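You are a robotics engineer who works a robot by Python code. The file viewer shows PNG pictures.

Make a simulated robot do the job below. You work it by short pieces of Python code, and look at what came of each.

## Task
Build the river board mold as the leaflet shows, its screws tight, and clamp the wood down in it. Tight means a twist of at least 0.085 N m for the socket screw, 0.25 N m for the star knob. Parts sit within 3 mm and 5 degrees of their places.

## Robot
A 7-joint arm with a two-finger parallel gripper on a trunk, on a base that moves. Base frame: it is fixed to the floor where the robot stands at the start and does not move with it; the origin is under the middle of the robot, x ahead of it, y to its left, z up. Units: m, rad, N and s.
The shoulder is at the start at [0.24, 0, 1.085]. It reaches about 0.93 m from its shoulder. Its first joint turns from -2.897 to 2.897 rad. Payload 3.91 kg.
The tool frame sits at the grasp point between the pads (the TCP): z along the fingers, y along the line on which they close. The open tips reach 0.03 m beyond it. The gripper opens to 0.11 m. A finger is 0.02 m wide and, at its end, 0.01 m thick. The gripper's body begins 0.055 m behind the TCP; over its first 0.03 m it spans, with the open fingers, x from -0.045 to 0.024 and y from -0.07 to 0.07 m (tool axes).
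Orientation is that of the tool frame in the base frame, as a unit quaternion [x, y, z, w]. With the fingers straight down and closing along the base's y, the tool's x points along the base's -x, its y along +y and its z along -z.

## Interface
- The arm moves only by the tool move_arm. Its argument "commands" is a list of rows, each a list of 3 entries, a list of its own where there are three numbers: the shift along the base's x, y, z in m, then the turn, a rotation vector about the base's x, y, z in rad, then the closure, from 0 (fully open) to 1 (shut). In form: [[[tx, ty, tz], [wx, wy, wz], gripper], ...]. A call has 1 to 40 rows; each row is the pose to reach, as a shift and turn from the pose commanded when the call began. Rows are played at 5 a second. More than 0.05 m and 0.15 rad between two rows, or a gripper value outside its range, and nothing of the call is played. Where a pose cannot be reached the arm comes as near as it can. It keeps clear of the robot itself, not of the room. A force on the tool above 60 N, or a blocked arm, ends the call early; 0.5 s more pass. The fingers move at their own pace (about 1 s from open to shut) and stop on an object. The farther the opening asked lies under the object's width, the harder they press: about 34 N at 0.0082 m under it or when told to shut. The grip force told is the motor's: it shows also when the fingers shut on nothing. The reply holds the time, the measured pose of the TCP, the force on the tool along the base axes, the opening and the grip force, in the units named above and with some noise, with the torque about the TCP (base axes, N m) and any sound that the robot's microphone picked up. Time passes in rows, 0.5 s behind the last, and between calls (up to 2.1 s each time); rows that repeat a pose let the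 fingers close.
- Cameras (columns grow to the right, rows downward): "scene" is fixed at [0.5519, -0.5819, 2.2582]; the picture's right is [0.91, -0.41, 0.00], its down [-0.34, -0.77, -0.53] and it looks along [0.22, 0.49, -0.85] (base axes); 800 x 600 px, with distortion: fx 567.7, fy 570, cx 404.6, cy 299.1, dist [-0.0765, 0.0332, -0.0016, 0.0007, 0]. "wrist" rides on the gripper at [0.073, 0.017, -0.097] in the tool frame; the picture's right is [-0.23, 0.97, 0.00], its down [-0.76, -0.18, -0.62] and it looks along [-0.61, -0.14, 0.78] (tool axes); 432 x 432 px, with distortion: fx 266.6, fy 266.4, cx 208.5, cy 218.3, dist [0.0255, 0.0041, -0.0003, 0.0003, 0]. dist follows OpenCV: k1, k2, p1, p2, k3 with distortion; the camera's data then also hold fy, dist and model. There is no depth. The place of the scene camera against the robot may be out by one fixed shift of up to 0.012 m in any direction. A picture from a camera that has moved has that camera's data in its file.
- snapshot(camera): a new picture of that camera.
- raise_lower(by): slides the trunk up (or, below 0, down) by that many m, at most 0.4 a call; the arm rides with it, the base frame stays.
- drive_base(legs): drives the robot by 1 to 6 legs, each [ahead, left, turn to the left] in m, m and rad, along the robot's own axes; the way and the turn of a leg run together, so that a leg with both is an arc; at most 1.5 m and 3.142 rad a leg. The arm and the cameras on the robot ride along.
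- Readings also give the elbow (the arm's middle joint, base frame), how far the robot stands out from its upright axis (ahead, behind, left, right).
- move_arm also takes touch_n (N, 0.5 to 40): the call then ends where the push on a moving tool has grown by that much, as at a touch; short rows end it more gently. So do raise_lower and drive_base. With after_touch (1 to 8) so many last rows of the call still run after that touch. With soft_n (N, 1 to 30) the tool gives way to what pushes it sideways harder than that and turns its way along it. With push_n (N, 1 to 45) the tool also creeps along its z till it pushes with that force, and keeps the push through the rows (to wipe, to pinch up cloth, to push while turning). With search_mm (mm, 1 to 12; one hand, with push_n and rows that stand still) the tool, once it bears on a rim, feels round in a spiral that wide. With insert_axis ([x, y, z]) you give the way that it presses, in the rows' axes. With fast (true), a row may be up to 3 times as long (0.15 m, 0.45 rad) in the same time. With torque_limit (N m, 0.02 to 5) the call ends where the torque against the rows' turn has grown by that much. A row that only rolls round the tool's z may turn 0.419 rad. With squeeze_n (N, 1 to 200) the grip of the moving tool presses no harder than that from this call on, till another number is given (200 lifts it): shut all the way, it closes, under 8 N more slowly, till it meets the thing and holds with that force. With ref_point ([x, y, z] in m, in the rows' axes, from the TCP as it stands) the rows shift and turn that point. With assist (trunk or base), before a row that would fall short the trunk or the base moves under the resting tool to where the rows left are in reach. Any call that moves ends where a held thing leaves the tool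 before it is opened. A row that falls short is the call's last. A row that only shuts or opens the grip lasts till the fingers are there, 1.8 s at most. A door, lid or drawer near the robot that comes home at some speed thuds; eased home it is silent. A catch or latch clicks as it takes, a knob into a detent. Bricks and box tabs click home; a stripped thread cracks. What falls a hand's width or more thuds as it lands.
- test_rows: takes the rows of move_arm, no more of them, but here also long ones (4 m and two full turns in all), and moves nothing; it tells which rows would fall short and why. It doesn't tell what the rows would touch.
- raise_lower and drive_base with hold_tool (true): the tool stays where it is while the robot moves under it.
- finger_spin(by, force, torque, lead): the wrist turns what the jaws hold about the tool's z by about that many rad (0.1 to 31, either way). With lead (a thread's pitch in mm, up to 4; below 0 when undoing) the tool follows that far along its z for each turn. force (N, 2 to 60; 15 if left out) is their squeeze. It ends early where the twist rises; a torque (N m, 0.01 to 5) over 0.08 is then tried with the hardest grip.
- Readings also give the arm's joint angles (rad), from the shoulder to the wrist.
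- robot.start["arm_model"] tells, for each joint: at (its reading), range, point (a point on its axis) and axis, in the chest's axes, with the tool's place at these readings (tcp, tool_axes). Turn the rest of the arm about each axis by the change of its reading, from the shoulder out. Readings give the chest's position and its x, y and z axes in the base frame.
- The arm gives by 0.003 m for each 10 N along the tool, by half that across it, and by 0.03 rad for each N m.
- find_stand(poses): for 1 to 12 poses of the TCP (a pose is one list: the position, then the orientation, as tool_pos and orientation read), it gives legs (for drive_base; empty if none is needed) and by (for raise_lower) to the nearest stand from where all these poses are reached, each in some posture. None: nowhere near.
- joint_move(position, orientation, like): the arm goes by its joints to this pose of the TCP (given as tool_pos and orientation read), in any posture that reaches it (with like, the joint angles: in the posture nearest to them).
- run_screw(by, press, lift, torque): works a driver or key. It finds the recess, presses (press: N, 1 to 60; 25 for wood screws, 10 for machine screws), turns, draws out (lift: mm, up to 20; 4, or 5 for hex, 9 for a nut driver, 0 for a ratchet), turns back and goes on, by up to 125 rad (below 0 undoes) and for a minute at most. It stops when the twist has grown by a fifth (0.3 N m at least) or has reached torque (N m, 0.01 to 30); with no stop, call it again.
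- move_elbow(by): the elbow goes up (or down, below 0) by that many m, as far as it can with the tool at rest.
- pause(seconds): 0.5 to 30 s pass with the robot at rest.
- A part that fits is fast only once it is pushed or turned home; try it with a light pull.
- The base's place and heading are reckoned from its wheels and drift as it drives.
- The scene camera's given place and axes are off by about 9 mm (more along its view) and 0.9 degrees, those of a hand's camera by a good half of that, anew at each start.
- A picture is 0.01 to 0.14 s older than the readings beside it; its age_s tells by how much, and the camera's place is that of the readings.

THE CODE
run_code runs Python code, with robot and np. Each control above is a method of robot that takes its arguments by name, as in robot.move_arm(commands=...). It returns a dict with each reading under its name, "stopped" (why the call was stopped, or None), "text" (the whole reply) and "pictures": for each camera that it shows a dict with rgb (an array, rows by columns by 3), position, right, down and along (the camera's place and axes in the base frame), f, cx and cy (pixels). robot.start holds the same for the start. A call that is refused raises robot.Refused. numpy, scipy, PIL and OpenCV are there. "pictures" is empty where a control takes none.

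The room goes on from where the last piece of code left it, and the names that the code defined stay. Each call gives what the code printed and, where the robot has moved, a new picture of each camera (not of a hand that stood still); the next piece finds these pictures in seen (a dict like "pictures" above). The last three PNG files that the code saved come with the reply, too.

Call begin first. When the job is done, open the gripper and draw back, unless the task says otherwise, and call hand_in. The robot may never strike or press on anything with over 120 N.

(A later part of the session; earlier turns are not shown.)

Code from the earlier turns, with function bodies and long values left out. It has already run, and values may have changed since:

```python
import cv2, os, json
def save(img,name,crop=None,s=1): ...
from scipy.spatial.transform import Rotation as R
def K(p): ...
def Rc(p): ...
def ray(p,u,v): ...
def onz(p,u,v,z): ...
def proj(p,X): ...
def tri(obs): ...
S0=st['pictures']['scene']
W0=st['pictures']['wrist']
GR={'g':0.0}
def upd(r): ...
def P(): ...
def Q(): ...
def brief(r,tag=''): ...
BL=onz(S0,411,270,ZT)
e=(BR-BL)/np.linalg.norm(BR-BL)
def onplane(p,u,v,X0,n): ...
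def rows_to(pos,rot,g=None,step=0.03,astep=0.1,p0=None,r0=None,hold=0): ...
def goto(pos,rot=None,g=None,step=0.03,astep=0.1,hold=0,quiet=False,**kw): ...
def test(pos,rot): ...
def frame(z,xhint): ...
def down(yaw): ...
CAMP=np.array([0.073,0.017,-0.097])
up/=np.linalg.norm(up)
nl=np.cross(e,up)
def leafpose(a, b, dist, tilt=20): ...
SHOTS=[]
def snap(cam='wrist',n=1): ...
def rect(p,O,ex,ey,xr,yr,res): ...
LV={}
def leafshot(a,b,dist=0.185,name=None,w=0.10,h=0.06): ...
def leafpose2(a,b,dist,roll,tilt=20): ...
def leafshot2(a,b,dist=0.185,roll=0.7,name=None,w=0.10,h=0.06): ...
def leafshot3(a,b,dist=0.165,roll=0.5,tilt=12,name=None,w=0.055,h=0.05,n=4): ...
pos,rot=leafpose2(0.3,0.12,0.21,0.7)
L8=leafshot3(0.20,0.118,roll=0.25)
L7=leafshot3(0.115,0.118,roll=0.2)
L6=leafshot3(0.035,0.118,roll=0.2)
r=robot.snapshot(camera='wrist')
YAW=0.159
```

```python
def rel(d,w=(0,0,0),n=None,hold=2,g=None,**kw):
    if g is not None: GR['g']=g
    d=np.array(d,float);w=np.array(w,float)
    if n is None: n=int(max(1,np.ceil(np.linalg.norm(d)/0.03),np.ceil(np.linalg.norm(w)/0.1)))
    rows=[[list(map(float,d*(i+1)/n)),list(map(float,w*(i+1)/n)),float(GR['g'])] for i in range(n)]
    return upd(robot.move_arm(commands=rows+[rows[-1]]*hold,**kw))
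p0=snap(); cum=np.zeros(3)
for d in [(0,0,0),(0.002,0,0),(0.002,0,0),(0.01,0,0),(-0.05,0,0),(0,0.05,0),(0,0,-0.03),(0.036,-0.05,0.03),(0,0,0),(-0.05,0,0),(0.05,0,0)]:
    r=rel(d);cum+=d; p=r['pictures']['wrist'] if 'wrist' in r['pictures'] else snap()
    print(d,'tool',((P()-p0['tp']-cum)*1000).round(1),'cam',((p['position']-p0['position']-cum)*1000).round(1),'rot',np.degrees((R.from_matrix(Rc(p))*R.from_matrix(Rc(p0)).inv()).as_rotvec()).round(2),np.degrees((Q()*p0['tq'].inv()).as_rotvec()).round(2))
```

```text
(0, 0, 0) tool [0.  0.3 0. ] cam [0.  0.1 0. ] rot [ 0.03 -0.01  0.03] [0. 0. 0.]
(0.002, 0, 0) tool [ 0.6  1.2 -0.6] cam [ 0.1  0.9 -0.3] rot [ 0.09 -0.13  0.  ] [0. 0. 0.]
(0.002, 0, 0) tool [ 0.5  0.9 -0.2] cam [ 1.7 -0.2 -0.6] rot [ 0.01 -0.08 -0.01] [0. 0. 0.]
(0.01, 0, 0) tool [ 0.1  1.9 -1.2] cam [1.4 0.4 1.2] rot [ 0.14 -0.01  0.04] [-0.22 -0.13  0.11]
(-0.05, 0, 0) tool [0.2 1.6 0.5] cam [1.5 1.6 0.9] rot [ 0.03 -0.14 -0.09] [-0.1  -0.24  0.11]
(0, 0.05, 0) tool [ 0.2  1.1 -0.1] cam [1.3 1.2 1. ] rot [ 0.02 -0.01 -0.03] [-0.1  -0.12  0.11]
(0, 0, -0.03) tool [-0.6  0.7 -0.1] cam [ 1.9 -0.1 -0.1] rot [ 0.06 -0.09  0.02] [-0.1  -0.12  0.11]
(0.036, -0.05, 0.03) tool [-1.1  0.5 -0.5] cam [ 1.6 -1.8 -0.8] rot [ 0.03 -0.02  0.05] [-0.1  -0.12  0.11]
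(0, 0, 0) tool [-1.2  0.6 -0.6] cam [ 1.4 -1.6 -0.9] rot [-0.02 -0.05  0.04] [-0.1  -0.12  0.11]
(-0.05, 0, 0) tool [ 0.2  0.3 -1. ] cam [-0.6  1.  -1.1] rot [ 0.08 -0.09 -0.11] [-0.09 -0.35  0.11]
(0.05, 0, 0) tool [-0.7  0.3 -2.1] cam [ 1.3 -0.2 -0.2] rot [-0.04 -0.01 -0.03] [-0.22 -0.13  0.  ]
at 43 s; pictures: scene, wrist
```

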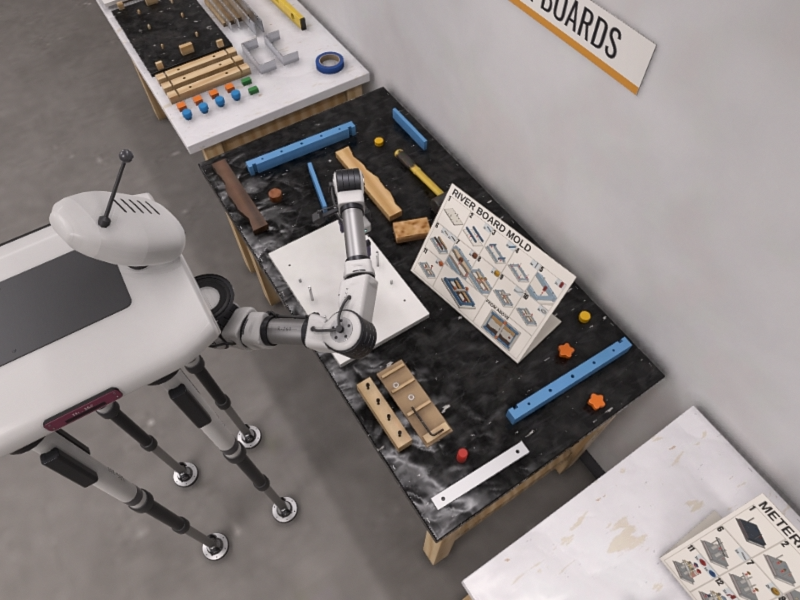

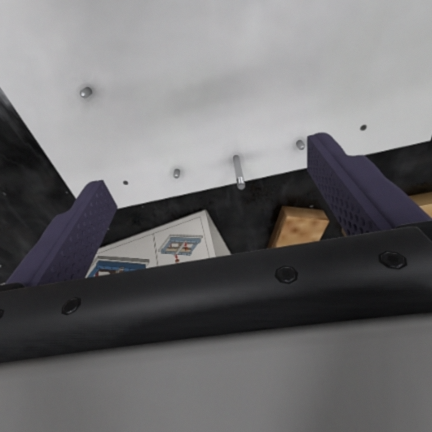

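```python
def viewpose(tgt,dist,yaw,tilt=0.0,roll=0.0,off=20):
    rot=down(yaw)*R.from_euler('y',np.radians(tilt))*R.from_euler('x',np.radians(roll))
    a=np.radians(off); vd=rot.apply([-np.sin(a),-0.06,np.cos(a)])
    cam=np.array(tgt)-vd*dist
    return cam-rot.apply(CAMP),rot
def reach(pos,rot):
    r=robot.test_rows(commands=rows_to(pos,rot)); return r['text']
PC=np.array([0.775,0.33,0.865])
CAL=[]
def calview(dist,yaw,tilt,roll=0,dt=(0,0,0)):
    pos,rot=viewpose(PC+np.array(dt),dist,yaw,tilt,roll)
    t=reach(pos,rot)
    if not t.startswith('every row'):
        print('skip',dist,yaw,tilt,pos,t[:150]); return
    r=goto(pos,rot,hold=3,quiet=True); p=snap(n=2); p['cmd']=(pos,rot); CAL.append(p); print(len(CAL)-1,pos,r['joint angles'],r['elbow'])
for a in [(0.36,YAW,0),(0.36,YAW+0.5,0),(0.3,YAW,-15),(0.36,YAW,10),(0.36,YAW-0.7,5),(0.36,YAW-1.57,0),(0.36,YAW-1.57,15),(0.3,YAW-1.57,0,15),(0.36,YAW-2.3,10),(0.36,YAW-3.14,10),(0.36,YAW-3.14,25),(0.28,YAW-3.14,15,10),(0.36,YAW-3.8,15),(0.36,YAW-4.6,10)]:
    calview(*a)
def montage(ps,name,cols=4,h=300):
    ims=[p['rgb'][:h] for p in ps]
    while len(ims)%cols: ims.append(np.zeros_like(ims[0]))
    save(np.vstack([np.hstack(ims[i:i+cols]) for i in range(0,len(ims),cols)]),name)
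montage(CAL,'a.png')
```

```text
0 [0.7248 0.3266 1.1063] [0.991, 1.887, -1.059, 2.152, -1.018, 1.785, -1.84] [0.6578, -0.0158, 1.2154]
1 [0.7326 0.3029 1.1063] [1.059, 1.876, -1.052, 2.149, -1.014, 1.803, -2.409] [0.6413, -0.0339, 1.2127]
2 [0.6994 0.3189 1.0359] [1.136, 1.88, -1.117, 2.494, -1.286, 1.545, -1.709] [0.6214, -0.0506, 1.2128]
3 [0.7669 0.3334 1.1113] [0.897, 1.934, -1.204, 1.92, -0.929, 1.841, -1.967] [0.6755, 0.0136, 1.2264]
4 [0.7526 0.3488 1.1097] [0.949, 1.976, -1.173, 2.019, -0.949, 1.702, -1.243] [0.6625, 0.0041, 1.2406]
5 [0.7716 0.3802 1.1063] [0.834, 1.993, -1.215, 1.97, -1.045, 1.705, -0.33] [0.68, 0.0369, 1.2472]
6 [0.7818 0.3169 1.111 ] [1.07, 1.798, -1.089, 2.016, -1.014, 1.653, -0.482] [0.6428, -0.042, 1.1831]
7 [0.8185 0.367  1.0433] [0.737, 1.852, -1.405, 1.756, -1.025, 1.805, -0.471] [0.7149, 0.0518, 1.1928]
8 [0.7829 0.3338 1.1113] [1.038, 1.908, -1.115, 2.066, -1.105, 1.618, 0.309] [0.6453, -0.0241, 1.221]
9 [0.7831 0.3267 1.1113] [1.044, 1.993, -1.134, 2.091, -1.15, 1.63, 1.159] [0.6354, -0.018, 1.2495]
10 [0.7199 0.3164 1.1049] [1.171, 1.927, -0.932, 2.435, -1.29, 1.592, 1.389] [0.6079, -0.0525, 1.2312]
11 [0.7595 0.2985 1.0289] [1.22, 1.688, -1.161, 2.363, -1.365, 1.508, 1.164] [0.6113, -0.0829, 1.1401]
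12 [0.7605 0.3327 1.111 ] [0.97, 2.049, -1.133, 2.15, -1.18, 1.735, 1.937] [0.6462, 0.0084, 1.2642]
13 [0.7726 0.3216 1.1113] [0.96, 2.094, -1.23, 2.016, -1.049, 1.766, 2.602] [0.6441, 0.0161, 1.2752]
at 70 s; pictures: scene, wrist, a.png
```

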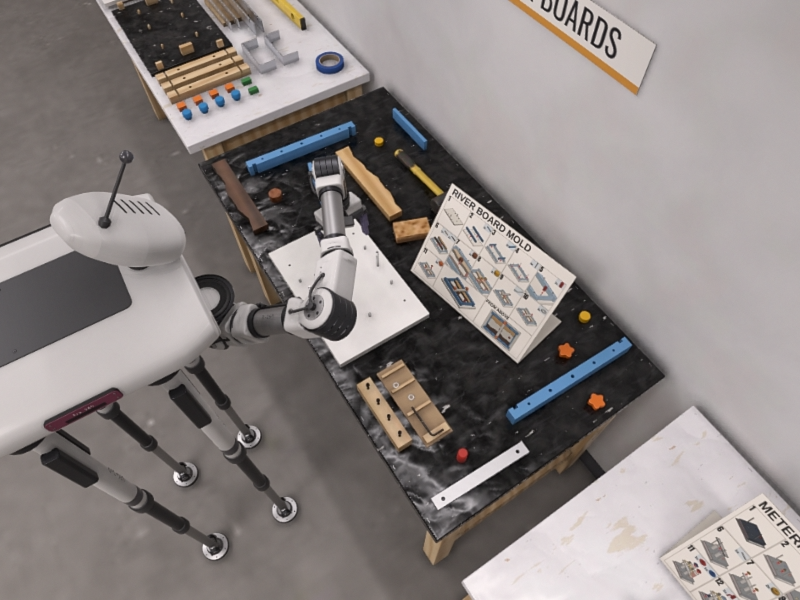

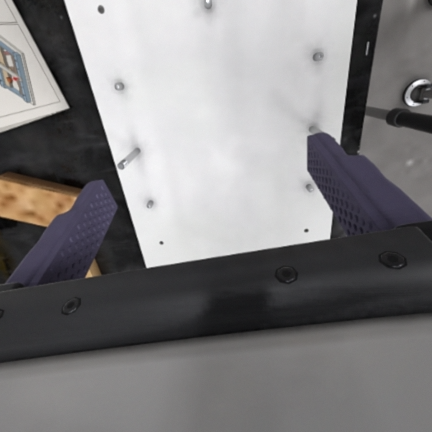

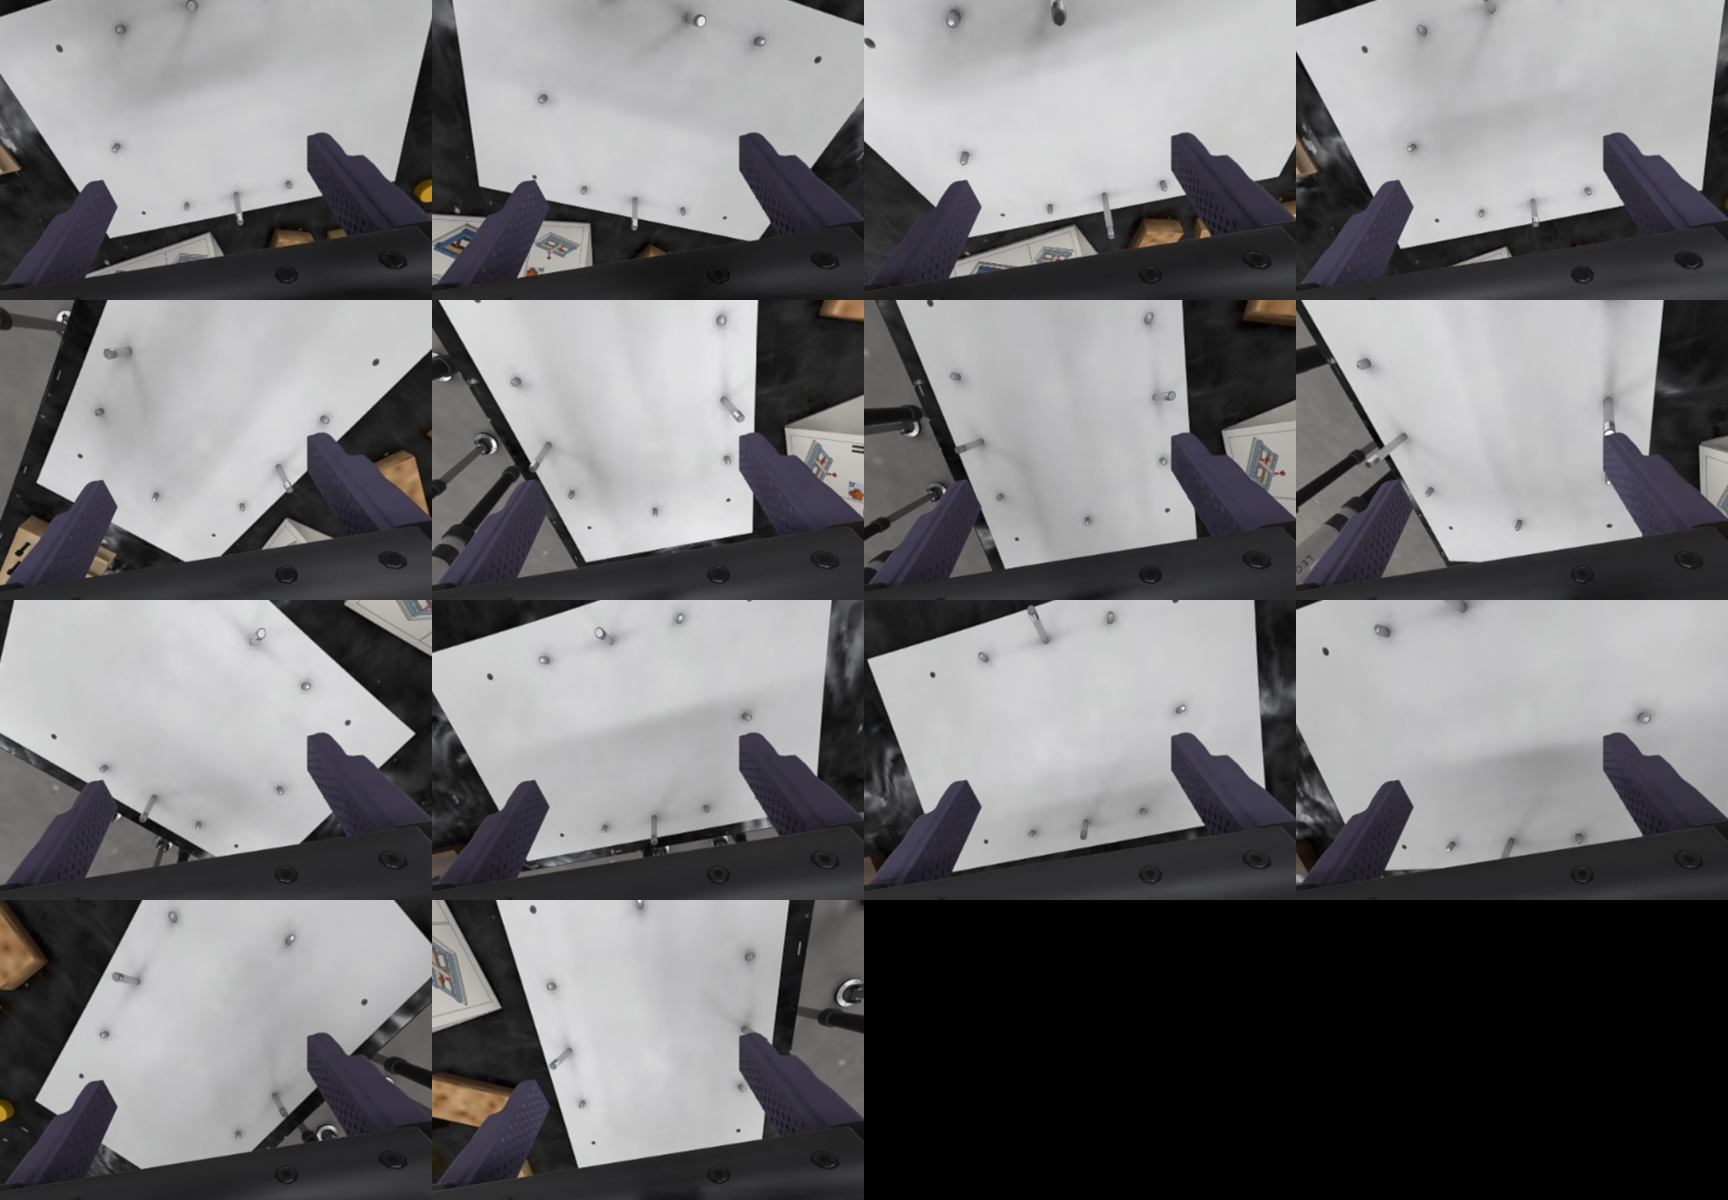

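```python
from scipy.optimize import least_squares
from scipy.ndimage import map_coordinates, gaussian_filter
# nominal mount (as given by the data)
MP0=np.mean([p['tq'].inv().apply(p['position']-p['tp']) for p in SHOTS],0)
MR0=R.from_quat([(p['tq'].inv()*R.from_matrix(Rc(p))).as_quat() for p in SHOTS]).mean()
print(MP0,MR0.as_matrix().T)
MP0=CAMP.copy()
def toolest(p):
    rq=R.from_matrix(Rc(p))*MR0.inv()
    rq=R.from_quat([rq.as_quat(),p['tq'].as_quat()]).mean(weights=[0.7,0.3])
    return 0.55*p['tp']+0.45*(p['position']-rq.apply(MP0)),rq
KW=dict(f=W0['f'],fy=W0['fy'],cx=W0['cx'],cy=W0['cy'],dist=W0['dist'])
def pj(c,k=KW):
    x=c[...,0]/c[...,2];y=c[...,1]/c[...,2];r2=x*x+y*y;k1,k2,p1,p2,k3=k['dist']
    f=1+k1*r2+k2*r2*r2
    xd=x*f+2*p1*x*y+p2*(r2+2*x*x);yd=y*f+p1*(r2+2*y*y)+2*p2*x*y
    return np.stack([xd*k['f']+k['cx'],yd*k['fy']+k['cy']],-1)
def T(pos,rot):
    M=np.eye(4);M[:3,:3]=rot.as_matrix();M[:3,3]=pos;return M
def Tv(v): return T(v[:3],R.from_rotvec(v[3:6]))
def ap(M,X): return np.asarray(X,float)@M[:3,:3].T+M[:3,3]
inv=np.linalg.inv
MASK=np.ones((432,432),np.uint8)
cv2.fillPoly(MASK,[np.array([[0,284],[432,222],[432,432],[0,432]])],0)
BODY=MASK.copy()
cv2.fillPoly(MASK,[np.array([[0,290],[50,214],[70,206],[86,179],[105,177],[121,207],[88,278]]),np.array([[303,133],[325,128],[347,151],[368,152],[432,222],[345,242],[303,168]])],0)
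MASK=cv2.erode(MASK,np.ones((7,7),np.uint8)); MASK[:3]=0;MASK[:,:3]=0;MASK[:,-3:]=0
def inmask(uv,m=None):
    m=MASK if m is None else m
    u=np.round(uv[...,0]).astype(int);v=np.round(uv[...,1]).astype(int)
    ok=(u>=0)&(u<432)&(v>=0)&(v<432); out=np.zeros(u.shape,bool); out[ok]=m[v[ok],u[ok]]>0; return out
def lin(img): return (img/255.)**2.2
def edge_meas(g,Tcm,A,B,inside,rng=6,n=30,thr=0.08,mask=None,sign=1):
    # g: float image, bright inside. returns (t along, uv)
    A=np.array(A,float);B=np.array(B,float);t=np.linspace(0.03,0.97,n)
    X=A+t[:,None]*(B-A);c=ap(Tcm,X);ok=c[:,2]>0.02
    uv=pj(c);d=pj(ap(Tcm,X+(B-A)*1e-3))-uv;d/=np.linalg.norm(d,axis=1)[:,None]
    nn=np.stack([d[:,1],-d[:,0]],1); di=pj(ap(Tcm,X+np.array(inside)*1e-3))-uv
    nn*=-np.sign((nn*di).sum(1))[:,None]  # outward
    s=np.arange(-rng-2,rng+2.01,0.25);out=[]
    for i in range(n):
        if not ok[i] or abs(c[i,0]/c[i,2])>1.2 or abs(c[i,1]/c[i,2])>1.2: continue
        pts=uv[i]+s[:,None]*nn[i]
        if not inmask(pts,mask).all(): continue
        pr=np.mean([map_coordinates(g,[(pts+k*d[i])[:,1],(pts+k*d[i])[:,0]],order=1,mode='nearest') for k in(-1,0,1)],0)
        gr=-sign*np.gradient(gaussian_filter(pr,2))*4
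        j=np.argmax(gr[8:-8])+8
        if gr[j]<thr or j in(8,len(s)-9): continue
        w=np.clip(gr[j-6:j+7]-0.3*gr[j],0,None); sj=(w*s[j-6:j+7]).sum()/w.sum()
        out.append((t[i],*(uv[i]+sj*nn[i]),*nn[i]))
    return np.array(out).reshape(-1,5)
def blob(g,uv,rad,search=6,dark=True):
    u,v=uv;R_=int(rad+search+3);u0,v0=int(round(u)),int(round(v))
    gp=np.pad(g,R_+2,mode='edge');pa=gp[v0+2:v0+2+2*R_+1,u0+2:u0+2+2*R_+1]
    if not dark: pa=-pa
    sm=gaussian_filter(pa,rad*0.6);yy,xx=np.mgrid[-R_:R_+1,-R_:R_+1]
    sm2=np.where(np.hypot(xx,yy)<=search,sm,9);j=np.unravel_index(np.argmin(sm2),sm.shape)
    cx,cy=xx[j],yy[j]
    for it in range(3):
        rr=np.hypot(xx-cx,yy-cy);bg=np.median(pa[(rr>rad+1.5)&(rr<rad+3.5)]);lo=np.percentile(pa[rr<rad+0.5],10)
        w=np.clip((bg-pa)/(bg-lo+1e-6)-0.25,0,0.5)*(rr<rad+2.5)
        if w.sum()==0: return None,0
        cx=(w*xx).sum()/w.sum();cy=(w*yy).sum()/w.sum()
    return np.array([u0+cx,v0+cy]),bg-lo
def gray(p): return p['rgb'].astype(float).mean(2)/255
def plate_edges(L,W):
    a,b=L/2,W/2
    return [((-a,-b,0),(a,-b,0),(0,1,0)),((a,-b,0),(a,b,0),(-1,0,0)),((a,b,0),(-a,b,0),(0,-1,0)),((-a,b,0),(-a,-b,0),(1,0,0))]
def holes(hx,hy): return np.array([[-hx,-hy,0],[hx,-hy,0],[hx,hy,0],[-hx,hy,0]])
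c4=np.array([onz(S0,*uv,0.865) for uv in [(269,253),(341,364),(429,314),(351,213)]]); print(c4)
ex=(c4[1]-c4[0]+c4[2]-c4[3]); print(np.linalg.norm(ex)/2,np.linalg.norm(c4[2]-c4[1]+c4[3]-c4[0])/2,np.arctan2(ex[1],ex[0]),c4.mean(0))
def draw(p,Tcm,segs=(),pts=(),s=3,crop=(0,0,432,300),col=(255,0,0)):
    im=cv2.resize(p['rgb'],None,fx=s,fy=s,interpolation=cv2.INTER_CUBIC)
    for sg in segs:
        X=np.linspace(np.array(sg[0],float),np.array(sg[1],float),12) if len(sg)<=3 else np.array(sg)
        c=ap(Tcm,X); ok=(c[:,2]>0.01)&(np.abs(c[:,0])<1.5*c[:,2])&(np.abs(c[:,1])<1.5*c[:,2])
        if ok.sum()<2: continue
        uv=(pj(c[ok])+0.5)*s-0.5
        cv2.polylines(im,[np.round(uv*16).astype(np.int32)],False,col,1,cv2.LINE_AA,4)
    for X in pts:
        c=ap(Tcm,np.array(X,float))
        if c[2]<0.01: continue
        uv=(pj(c)+0.5)*s-0.5
        if np.abs(uv).max()<5000: cv2.circle(im,tuple(np.round(uv*16).astype(int).tolist()),24,(0,255,0),-1,cv2.LINE_AA,4)
    x0,y0,x1,y1=crop
    return im[y0*s:y1*s,x0*s:x1*s]
TP=T(c4.mean(0),R.from_euler('z',np.arctan2(ex[1],ex[0]))); TM=T(MP0,MR0)
ims=[draw(p,inv(T(*toolest(p))@TM)@TP,plate_edges(.44,.29),holes(.145,.11),s=1) for p in CAL[:12]]
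save(np.vstack([np.hstack(ims[i:i+4]) for i in (0,4,8)]),'a.png')
```

```text
[ 0.0725  0.0171 -0.0979] [[-0.2271  0.9739  0.0002]
 [-0.7614 -0.1774 -0.6236]
 [-0.6072 -0.1418  0.7818]]
[[0.5956 0.5414 0.865 ]
 [0.6666 0.1007 0.865 ]
 [0.9518 0.146  0.865 ]
 [0.8835 0.5874 0.865 ]]
0.4465518581522337 0.29015242656423323 -1.4140143886729795 [0.7744 0.3439 0.865 ]
at 70 s; pictures: a.png
```

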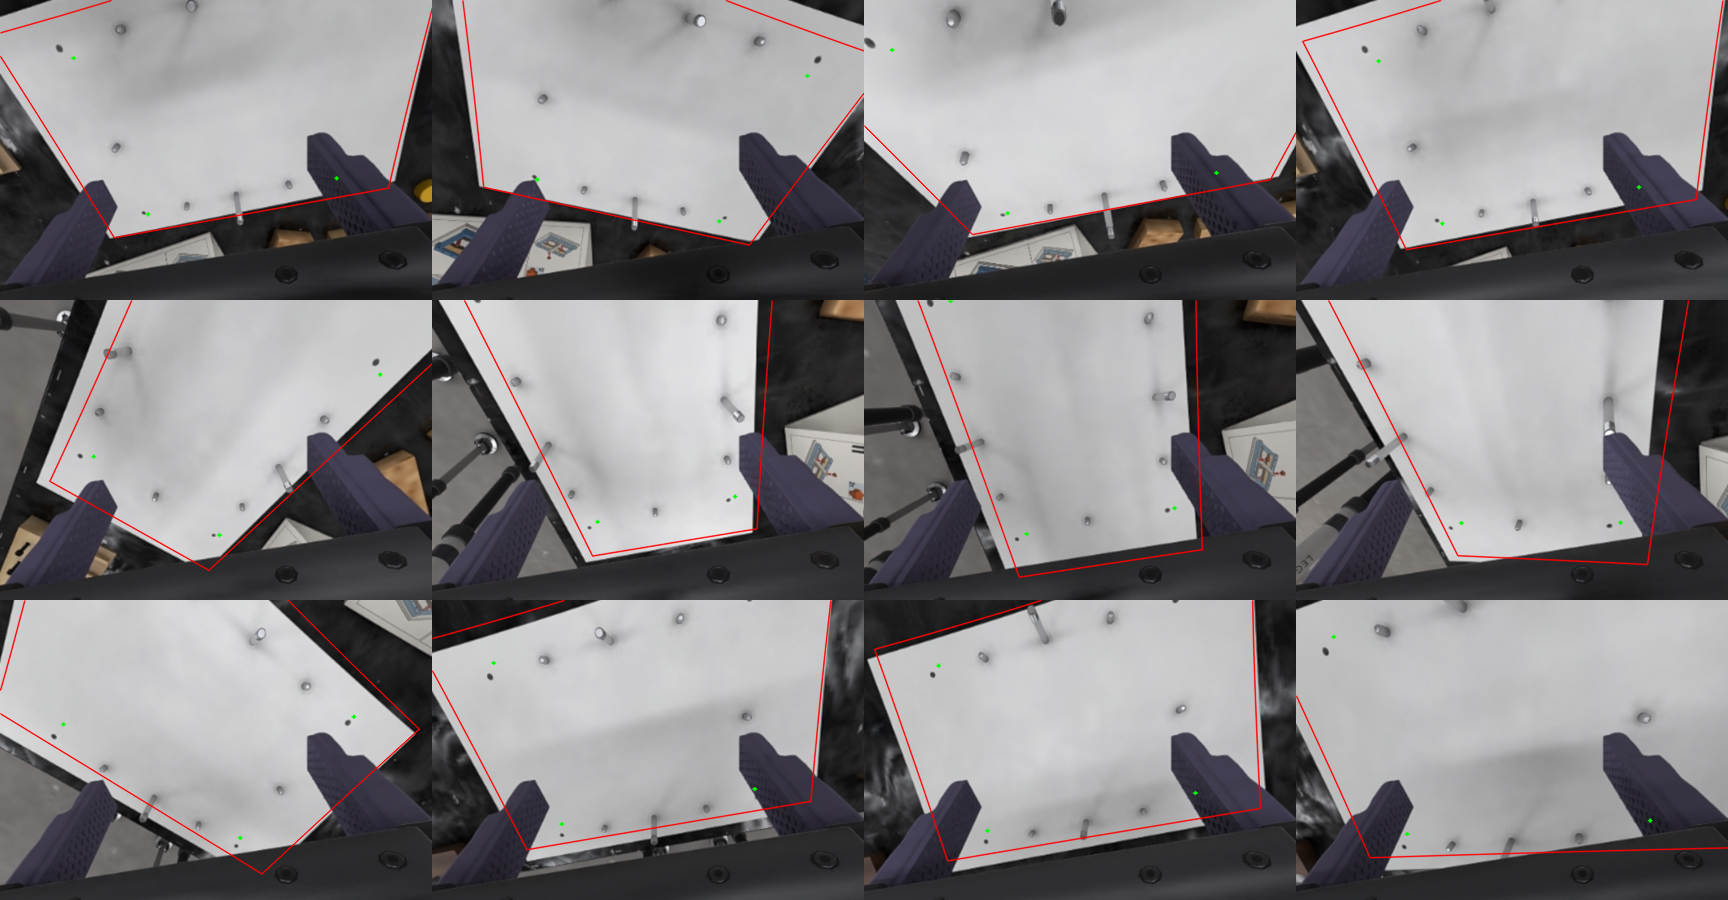

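```python
NV=len(CAL); TT=[T(*toolest(p)) for p in CAL]; G=[gray(p) for p in CAL]
TP0=TP.copy(); TP0[0,3]-=0.012; TM0=T(MP0,MR0)
x=np.zeros(16+6*NV); x[12:16]=[0.445,0.29,0.148,0.11]
def unpack(x):
    TM=TM0@Tv(x[0:6]);TPx=TP0@Tv(x[6:12])
    return TM,TPx,x[12:16],[inv(TT[i]@Tv(x[16+6*i:22+6*i])@TM)@TPx for i in range(NV)]
def edge_res(Tcm,A,B,m):
    A=np.array(A,float);B=np.array(B,float);X=A+m[:,:1]*(B-A)
    return ((pj(ap(Tcm,X))-m[:,1:3])*m[:,3:5]).sum(1)
for it,rng in enumerate([14,8,4,3]):
    TM,TP,(L,W,hx,hy),Tc=unpack(x)
    EM=[[edge_meas(G[i],Tc[i],*e_,rng=rng,n=40,thr=0.1) for e_ in plate_edges(L,W)] for i in range(NV)]
    HM=[]
    for i in range(NV):
        hm=[]
        for k,X in enumerate(holes(hx,hy)):
            c=ap(Tc[i],X);uv=pj(c)
            if inmask(uv[None])[0] and min(uv[0],uv[1],431-uv[0])>8:
                b,con=blob(G[i],uv,0.0023*266/c[2],search=rng)
                if con>0.12: hm.append((k,b))
        HM.append(hm)
    def res(x):
        TM,TP,(L,W,hx,hy),Tc=unpack(x);r=[]
        E=plate_edges(L,W);H=holes(hx,hy)
        for i in range(NV):
            for k in range(4):
                if len(EM[i][k]): r.append(edge_res(Tc[i],E[k][0],E[k][1],EM[i][k])/0.4)
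            for k,b in HM[i]: r.append((pj(ap(Tc[i],H[k]))-b)/0.2)
        v=x[16:].reshape(-1,6)
        r+= [(v[:,:3]/0.0007).ravel(),(v[:,3:]/0.001).ravel(),x[:3]/0.005,x[3:6]/0.01,x[9:11]/0.003]
        return np.concatenate(r)
    sol=least_squares(res,x,loss='soft_l1',f_scale=1.5,x_scale=0.001,max_nfev=25);x=sol.x
    print(it,sol.cost,len(sol.fun),'mount',x[:3]*1000,np.degrees(x[3:6]),'dims',x[12:16])
TM,TP,(L,W,hx,hy),Tc=unpack(x)
print(TM,TP,np.degrees(R.from_matrix(TP[:3,:3]).as_euler('xyz')))
v=x[16:].reshape(-1,6);print((v[:,:3]*1000).round(2),np.degrees(v[:,3:]).round(2))
cov=np.linalg.inv(sol.jac.T@sol.jac);print(np.sqrt(np.diag(cov))[:16]*1000)
print([np.round([np.median(edge_res(Tc[i],*plate_edges(L,W)[k][:2],EM[i][k])) if len(EM[i][k]) else np.nan for k in range(4)],2) for i in range(NV)])
ims=[draw(p,Tc[i],plate_edges(L,W),holes(hx,hy),s=1) for i,p in enumerate(CAL[:12])]
save(np.vstack([np.hstack(ims[i:i+4]) for i in (0,4,8)]),'a.png')
```

```text
0 197.90409433349706 782 mount [ 3.2645  4.3278 -0.9928] [0.2584 0.0063 0.0143] dims [0.44   0.2904 0.1449 0.1099]
1 60.80462085959824 818 mount [ 3.2434  4.1859 -0.5847] [0.2723 0.0048 0.0304] dims [0.4397 0.2901 0.1448 0.1099]
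2 36.44398596836105 886 mount [ 3.2691  4.1276 -0.529 ] [ 0.2656  0.0144 -0.0021] dims [0.4396 0.29   0.1448 0.1098]
3 41.18702208044857 910 mount [ 3.2489  4.1637 -0.5604] [ 0.2677  0.019  -0.007 ] dims [0.4396 0.29   0.1448 0.1098]
[[-0.2268 -0.7642 -0.6037  0.0694]
 [ 0.9739 -0.1779 -0.1406  0.0195]
 [ 0.     -0.6199  0.7847 -0.1   ]
 [ 0.      0.      0.      1.    ]] [[ 0.176   0.9844 -0.0005  0.7623]
 [-0.9844  0.176   0.0004  0.3417]
 [ 0.0005  0.0004  1.      0.8785]
 [ 0.      0.      0.      1.    ]] [  0.0242  -0.028  -79.861 ]
[[ 0.18 -0.15 -0.48]
 [-0.1  -0.84 -0.11]
 [ 0.49  0.45 -0.06]
 [ 0.08  0.11 -0.23]
 [-0.08 -0.13  0.47]
 [-0.09  0.07 -0.04]
 [ 0.23  0.11  0.22]
 [-0.8  -0.15 -0.17]
 [ 0.47 -0.03  0.11]
 [ 0.17  0.36  0.28]
 [ 0.03 -0.13  0.55]
 [-0.05  0.24 -0.04]
 [-0.23 -0.32 -0.62]
 [-0.46  0.32  0.04]] [[ 0.02  0.01  0.01]
 [-0.01  0.01 -0.02]
 [ 0.    0.01 -0.03]
 [ 0.03  0.01 -0.01]
 [-0.02  0.    0.06]
 [ 0.   -0.   -0.03]
 [ 0.    0.01 -0.01]
 [ 0.   -0.03 -0.01]
 [-0.02  0.02  0.1 ]
 [-0.01  0.02 -0.  ]
 [-0.02  0.    0.02]
 [-0.    0.   -0.01]
 [ 0.02 -0.02 -0.02]
 [-0.   -0.03  0.01]]
[0.4367 0.9542 2.3216 0.6685 1.84   2.8659 0.2475 0.2413 1.2819 0.6609
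 0.5907 3.3974 3.0631 2.0194 1.0091 0.7702]
[array([ 0.28, -0.03,  0.01, -0.01]), array([ 0.18, -0.02, -0.02,  0.03]), array([  nan, -0.01, -0.02,  0.07]), array([ 0.13, -0.01, -0.01, -0.01]), array([ 0.02, -0.07,  0.01,   nan]), array([-0.01,   nan, -0.02,   nan]), array([0.01,  nan, 0.  ,  nan]), array([-0.01,   nan, -0.03,   nan]), array([-0.05,  0.05, -0.04,  0.22]), array([ 0.01, -0.03,  0.05, -0.03]), array([-0.  , -0.01, -0.  , -0.  ]), array([  nan,   nan,   nan, -0.01]), array([ 0.02,  0.  , -0.03,  0.07]), array([-0.08,   nan, -0.04,   nan])]
at 70 s; pictures: a.png
```

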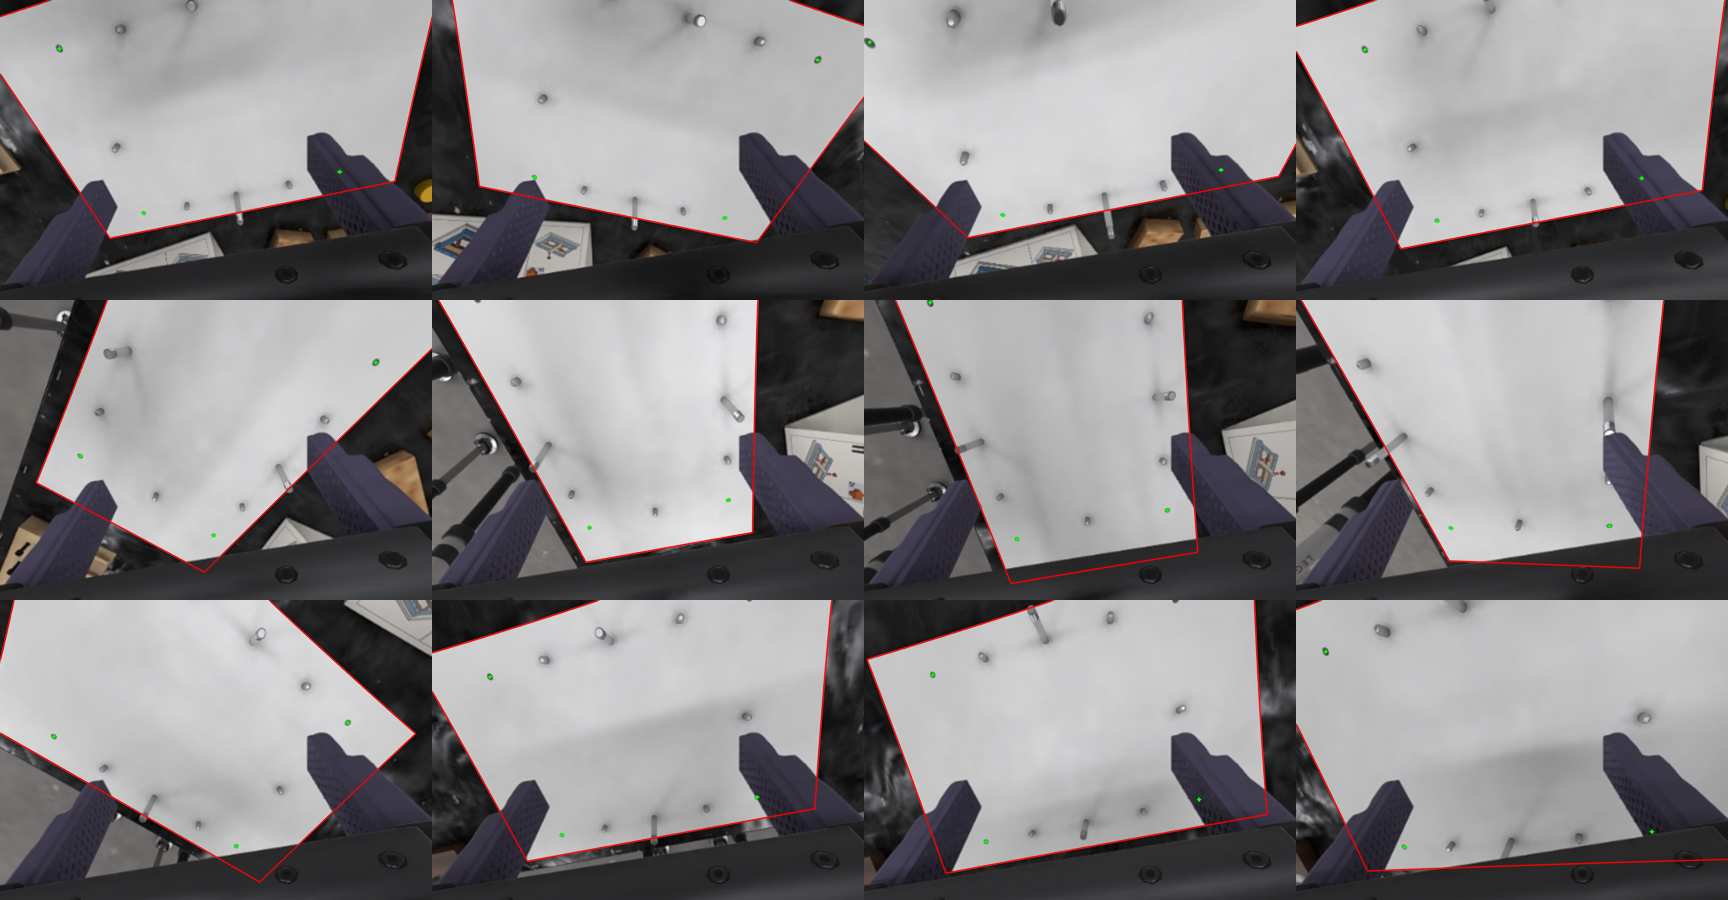

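```python
def res2(x):
    return np.concatenate([res(x),(x[12:16]-[0.44,0.29,0.145,0.11])/0.00003,x[9:11]/0.0002])
sol=least_squares(res2,x,loss='soft_l1',f_scale=1.5,x_scale=0.001,max_nfev=25);x=sol.x
TM,TP,(L,W,hx,hy),Tc=unpack(x); print(TM,TP,x[12:16]); cov=np.linalg.inv(sol.jac.T@sol.jac);print(np.sqrt(np.diag(cov))[:16]*1000)
TCAL=Tc
def circ(c,r,n=24): 
    a=np.linspace(0,2*np.pi,n+1); return np.array(c)+np.stack([r*np.cos(a),r*np.sin(a),0*a],1)
def cropat(p,Tcm,X,segs=(),pts=(),half=22,s=8):
    uv=pj(ap(Tcm,np.array(X,float)));u,v=np.round(uv).astype(int)
    im=draw(p,Tcm,segs,pts,s=s,crop=(0,0,432,432)); im=np.pad(im,((half*s,half*s),(half*s,half*s),(0,0)))
    u=min(max(u,0),431);v=min(max(v,0),431)
    return im[v*s:(v+2*half)*s,u*s:(u+2*half)*s]
def grid(ims,cols,name):
    ims=list(ims)
    while len(ims)%cols: ims.append(np.zeros_like(ims[0]))
    save(np.vstack([np.hstack(ims[i:i+cols]) for i in range(0,len(ims),cols)]),name)
def cyl(x,y,z0,z1,r): return [circ((x,y,z0),r),circ((x,y,z1),r)]
ims=[]
for i,X,h in [(5,(0,.11),.06),(5,(0,-.11),.06),(7,(0,-.11),.06),(10,(0,.11),.06),(2,(0,.11),.06),(2,(.075,-.11),.012),(11,(-.075,.11),.012),(7,(-.075,-.11),.012),(2,(.135,0),.012),(11,(.135,0),.012),(7,(.135,0),.012),(10,(.075,.11),.012)]:
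    ims.append(cropat(CAL[i],Tc[i],(*X,h/2),cyl(*X,0,h,0.004)))
grid(ims,4,'a.png')
```

```text
[[-0.2282 -0.764  -0.6035  0.0694]
 [ 0.9736 -0.1794 -0.1411  0.0195]
 [-0.0004 -0.6197  0.7848 -0.1002]
 [ 0.      0.      0.      1.    ]] [[ 0.1743  0.9847 -0.      0.7624]
 [-0.9847  0.1743  0.      0.3417]
 [ 0.      0.      1.      0.8785]
 [ 0.      0.      0.      1.    ]] [0.44   0.2901 0.145  0.11  ]
[0.4208 0.7167 1.0978 0.6335 1.7108 2.6506 0.2271 0.2352 1.2737 0.1937
 0.192  3.1446 0.0304 0.0472 0.0301 0.0342]
at 70 s; pictures: a.png
```

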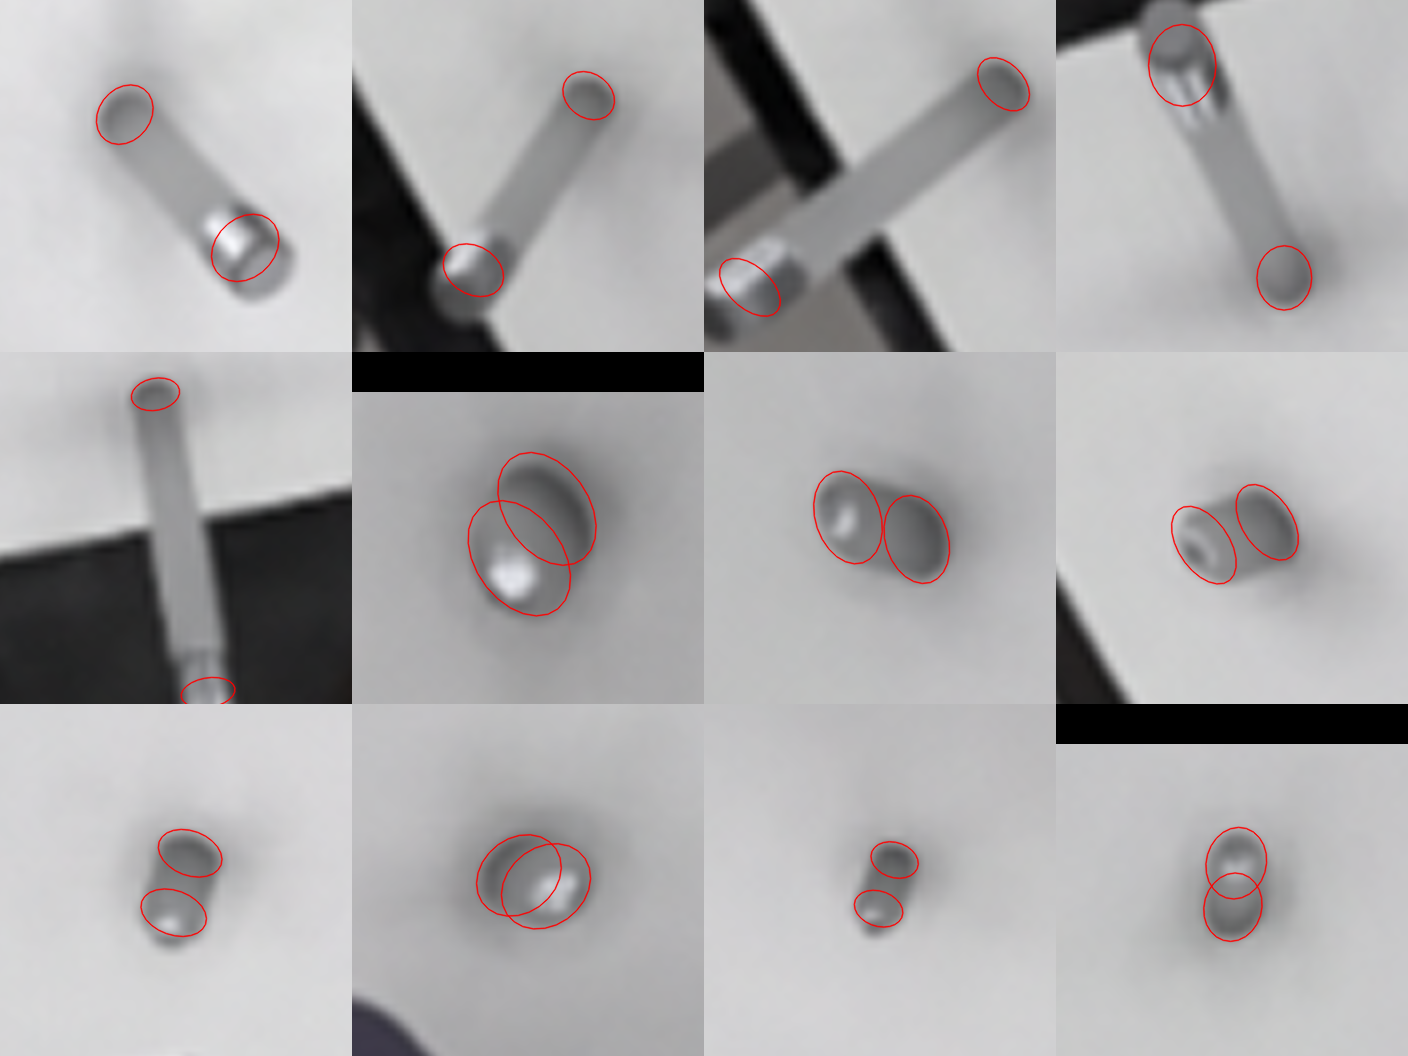

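```python
def TE(p): return T(*toolest(p))
def camT(p): return TE(p)@TM
PLYAW=lambda: np.arctan2(TP[1,0],TP[0,0])
def pl(x,y,z): return ap(TP,[x,y,z])
YAW=PLYAW()+np.pi/2
goto(pl(0,0,0.2),down(YAW-3.0),quiet=True)
goto(pl(0,0,0.15),down(YAW-1.57),quiet=True)
goto(pl(-0.13,0.04,0.06),down(YAW),g=1.0,hold=6)
pc=snap(n=3)
r=rel((0,0,-0.04),n=20,hold=0,touch_n=3); brief(r)
r=upd(robot.pause(seconds=1)); brief(r)
pt=snap(n=3); print(ap(inv(TP),TE(pt)[:3,3]))
fs=[]
for z in (0.03,0.0):
    fs+=[((-.01,0,z),(.01,0,z)),((.01,-.01,z),(.01,.01,z)),((-.01,-.01,z),(-.01,.01,z))]
save(draw(pt,inv(TM),fs,[(0,0,0)],s=5,crop=(100,50,330,280)),'a.png')
save(draw(pt,inv(camT(pt))@TP,plate_edges(L,W)+cyl(0,.11,0,.066,.004)+cyl(-.075,.11,0,.012,.004),holes(hx,hy),s=3),'b.png')
r=rel((0,0,0.06))
```

```text
t 81.3 pos [0.7782, 0.4764, 0.9378] q [-0.084, 0.996, 0.003, -0.001] F [0.4, -0.3, 0.1] T [0.02, -0.02, 0.01] open 0.0 gf 26.5 stopped None
    ['mean force: [0.23, 0.0, -0.03]', "joints allow a turn about the tool's z of: [4.887, -1.222]"]
    err mm [-0.9 -0.3 -0.7] rot deg [ 0.33  0.14 -0.4 ] J [0.524, 1.606, -1.445, 1.969, -1.487, 1.667, -1.703]
 t 85.2 pos [0.7792, 0.4762, 0.911] q [-0.085, 0.996, 0.003, -0.001] F [0.3, -0.2, 0.1] T [-0.04, -0.04, 0.01] open 0.0 gf 26.7 stopped stopped in row 17: the force on the tool changed by as much as was asked; the commanded pose now lies on the row's line, as far along as the tool got
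    ["joints allow a turn about the tool's z of: [4.712, -1.222]", "stopped in row 17: the force on the tool changed by as much as was asked; the commanded pose now lies on the row's line, as far along as the tool got"]
 t 86.2 pos [0.7792, 0.4762, 0.911] q [-0.084, 0.996, 0.004, -0.001] F [-0.3, -0.6, -0.2] T [0.02, 0.01, -0.01] open 0.0 gf 26.6 stopped None
    ['mean force: [0.12, 0.1, 0.2]']
[-0.1304  0.0402  0.0327]
at 87 s; pictures: scene, wrist, a.png, b.png
```

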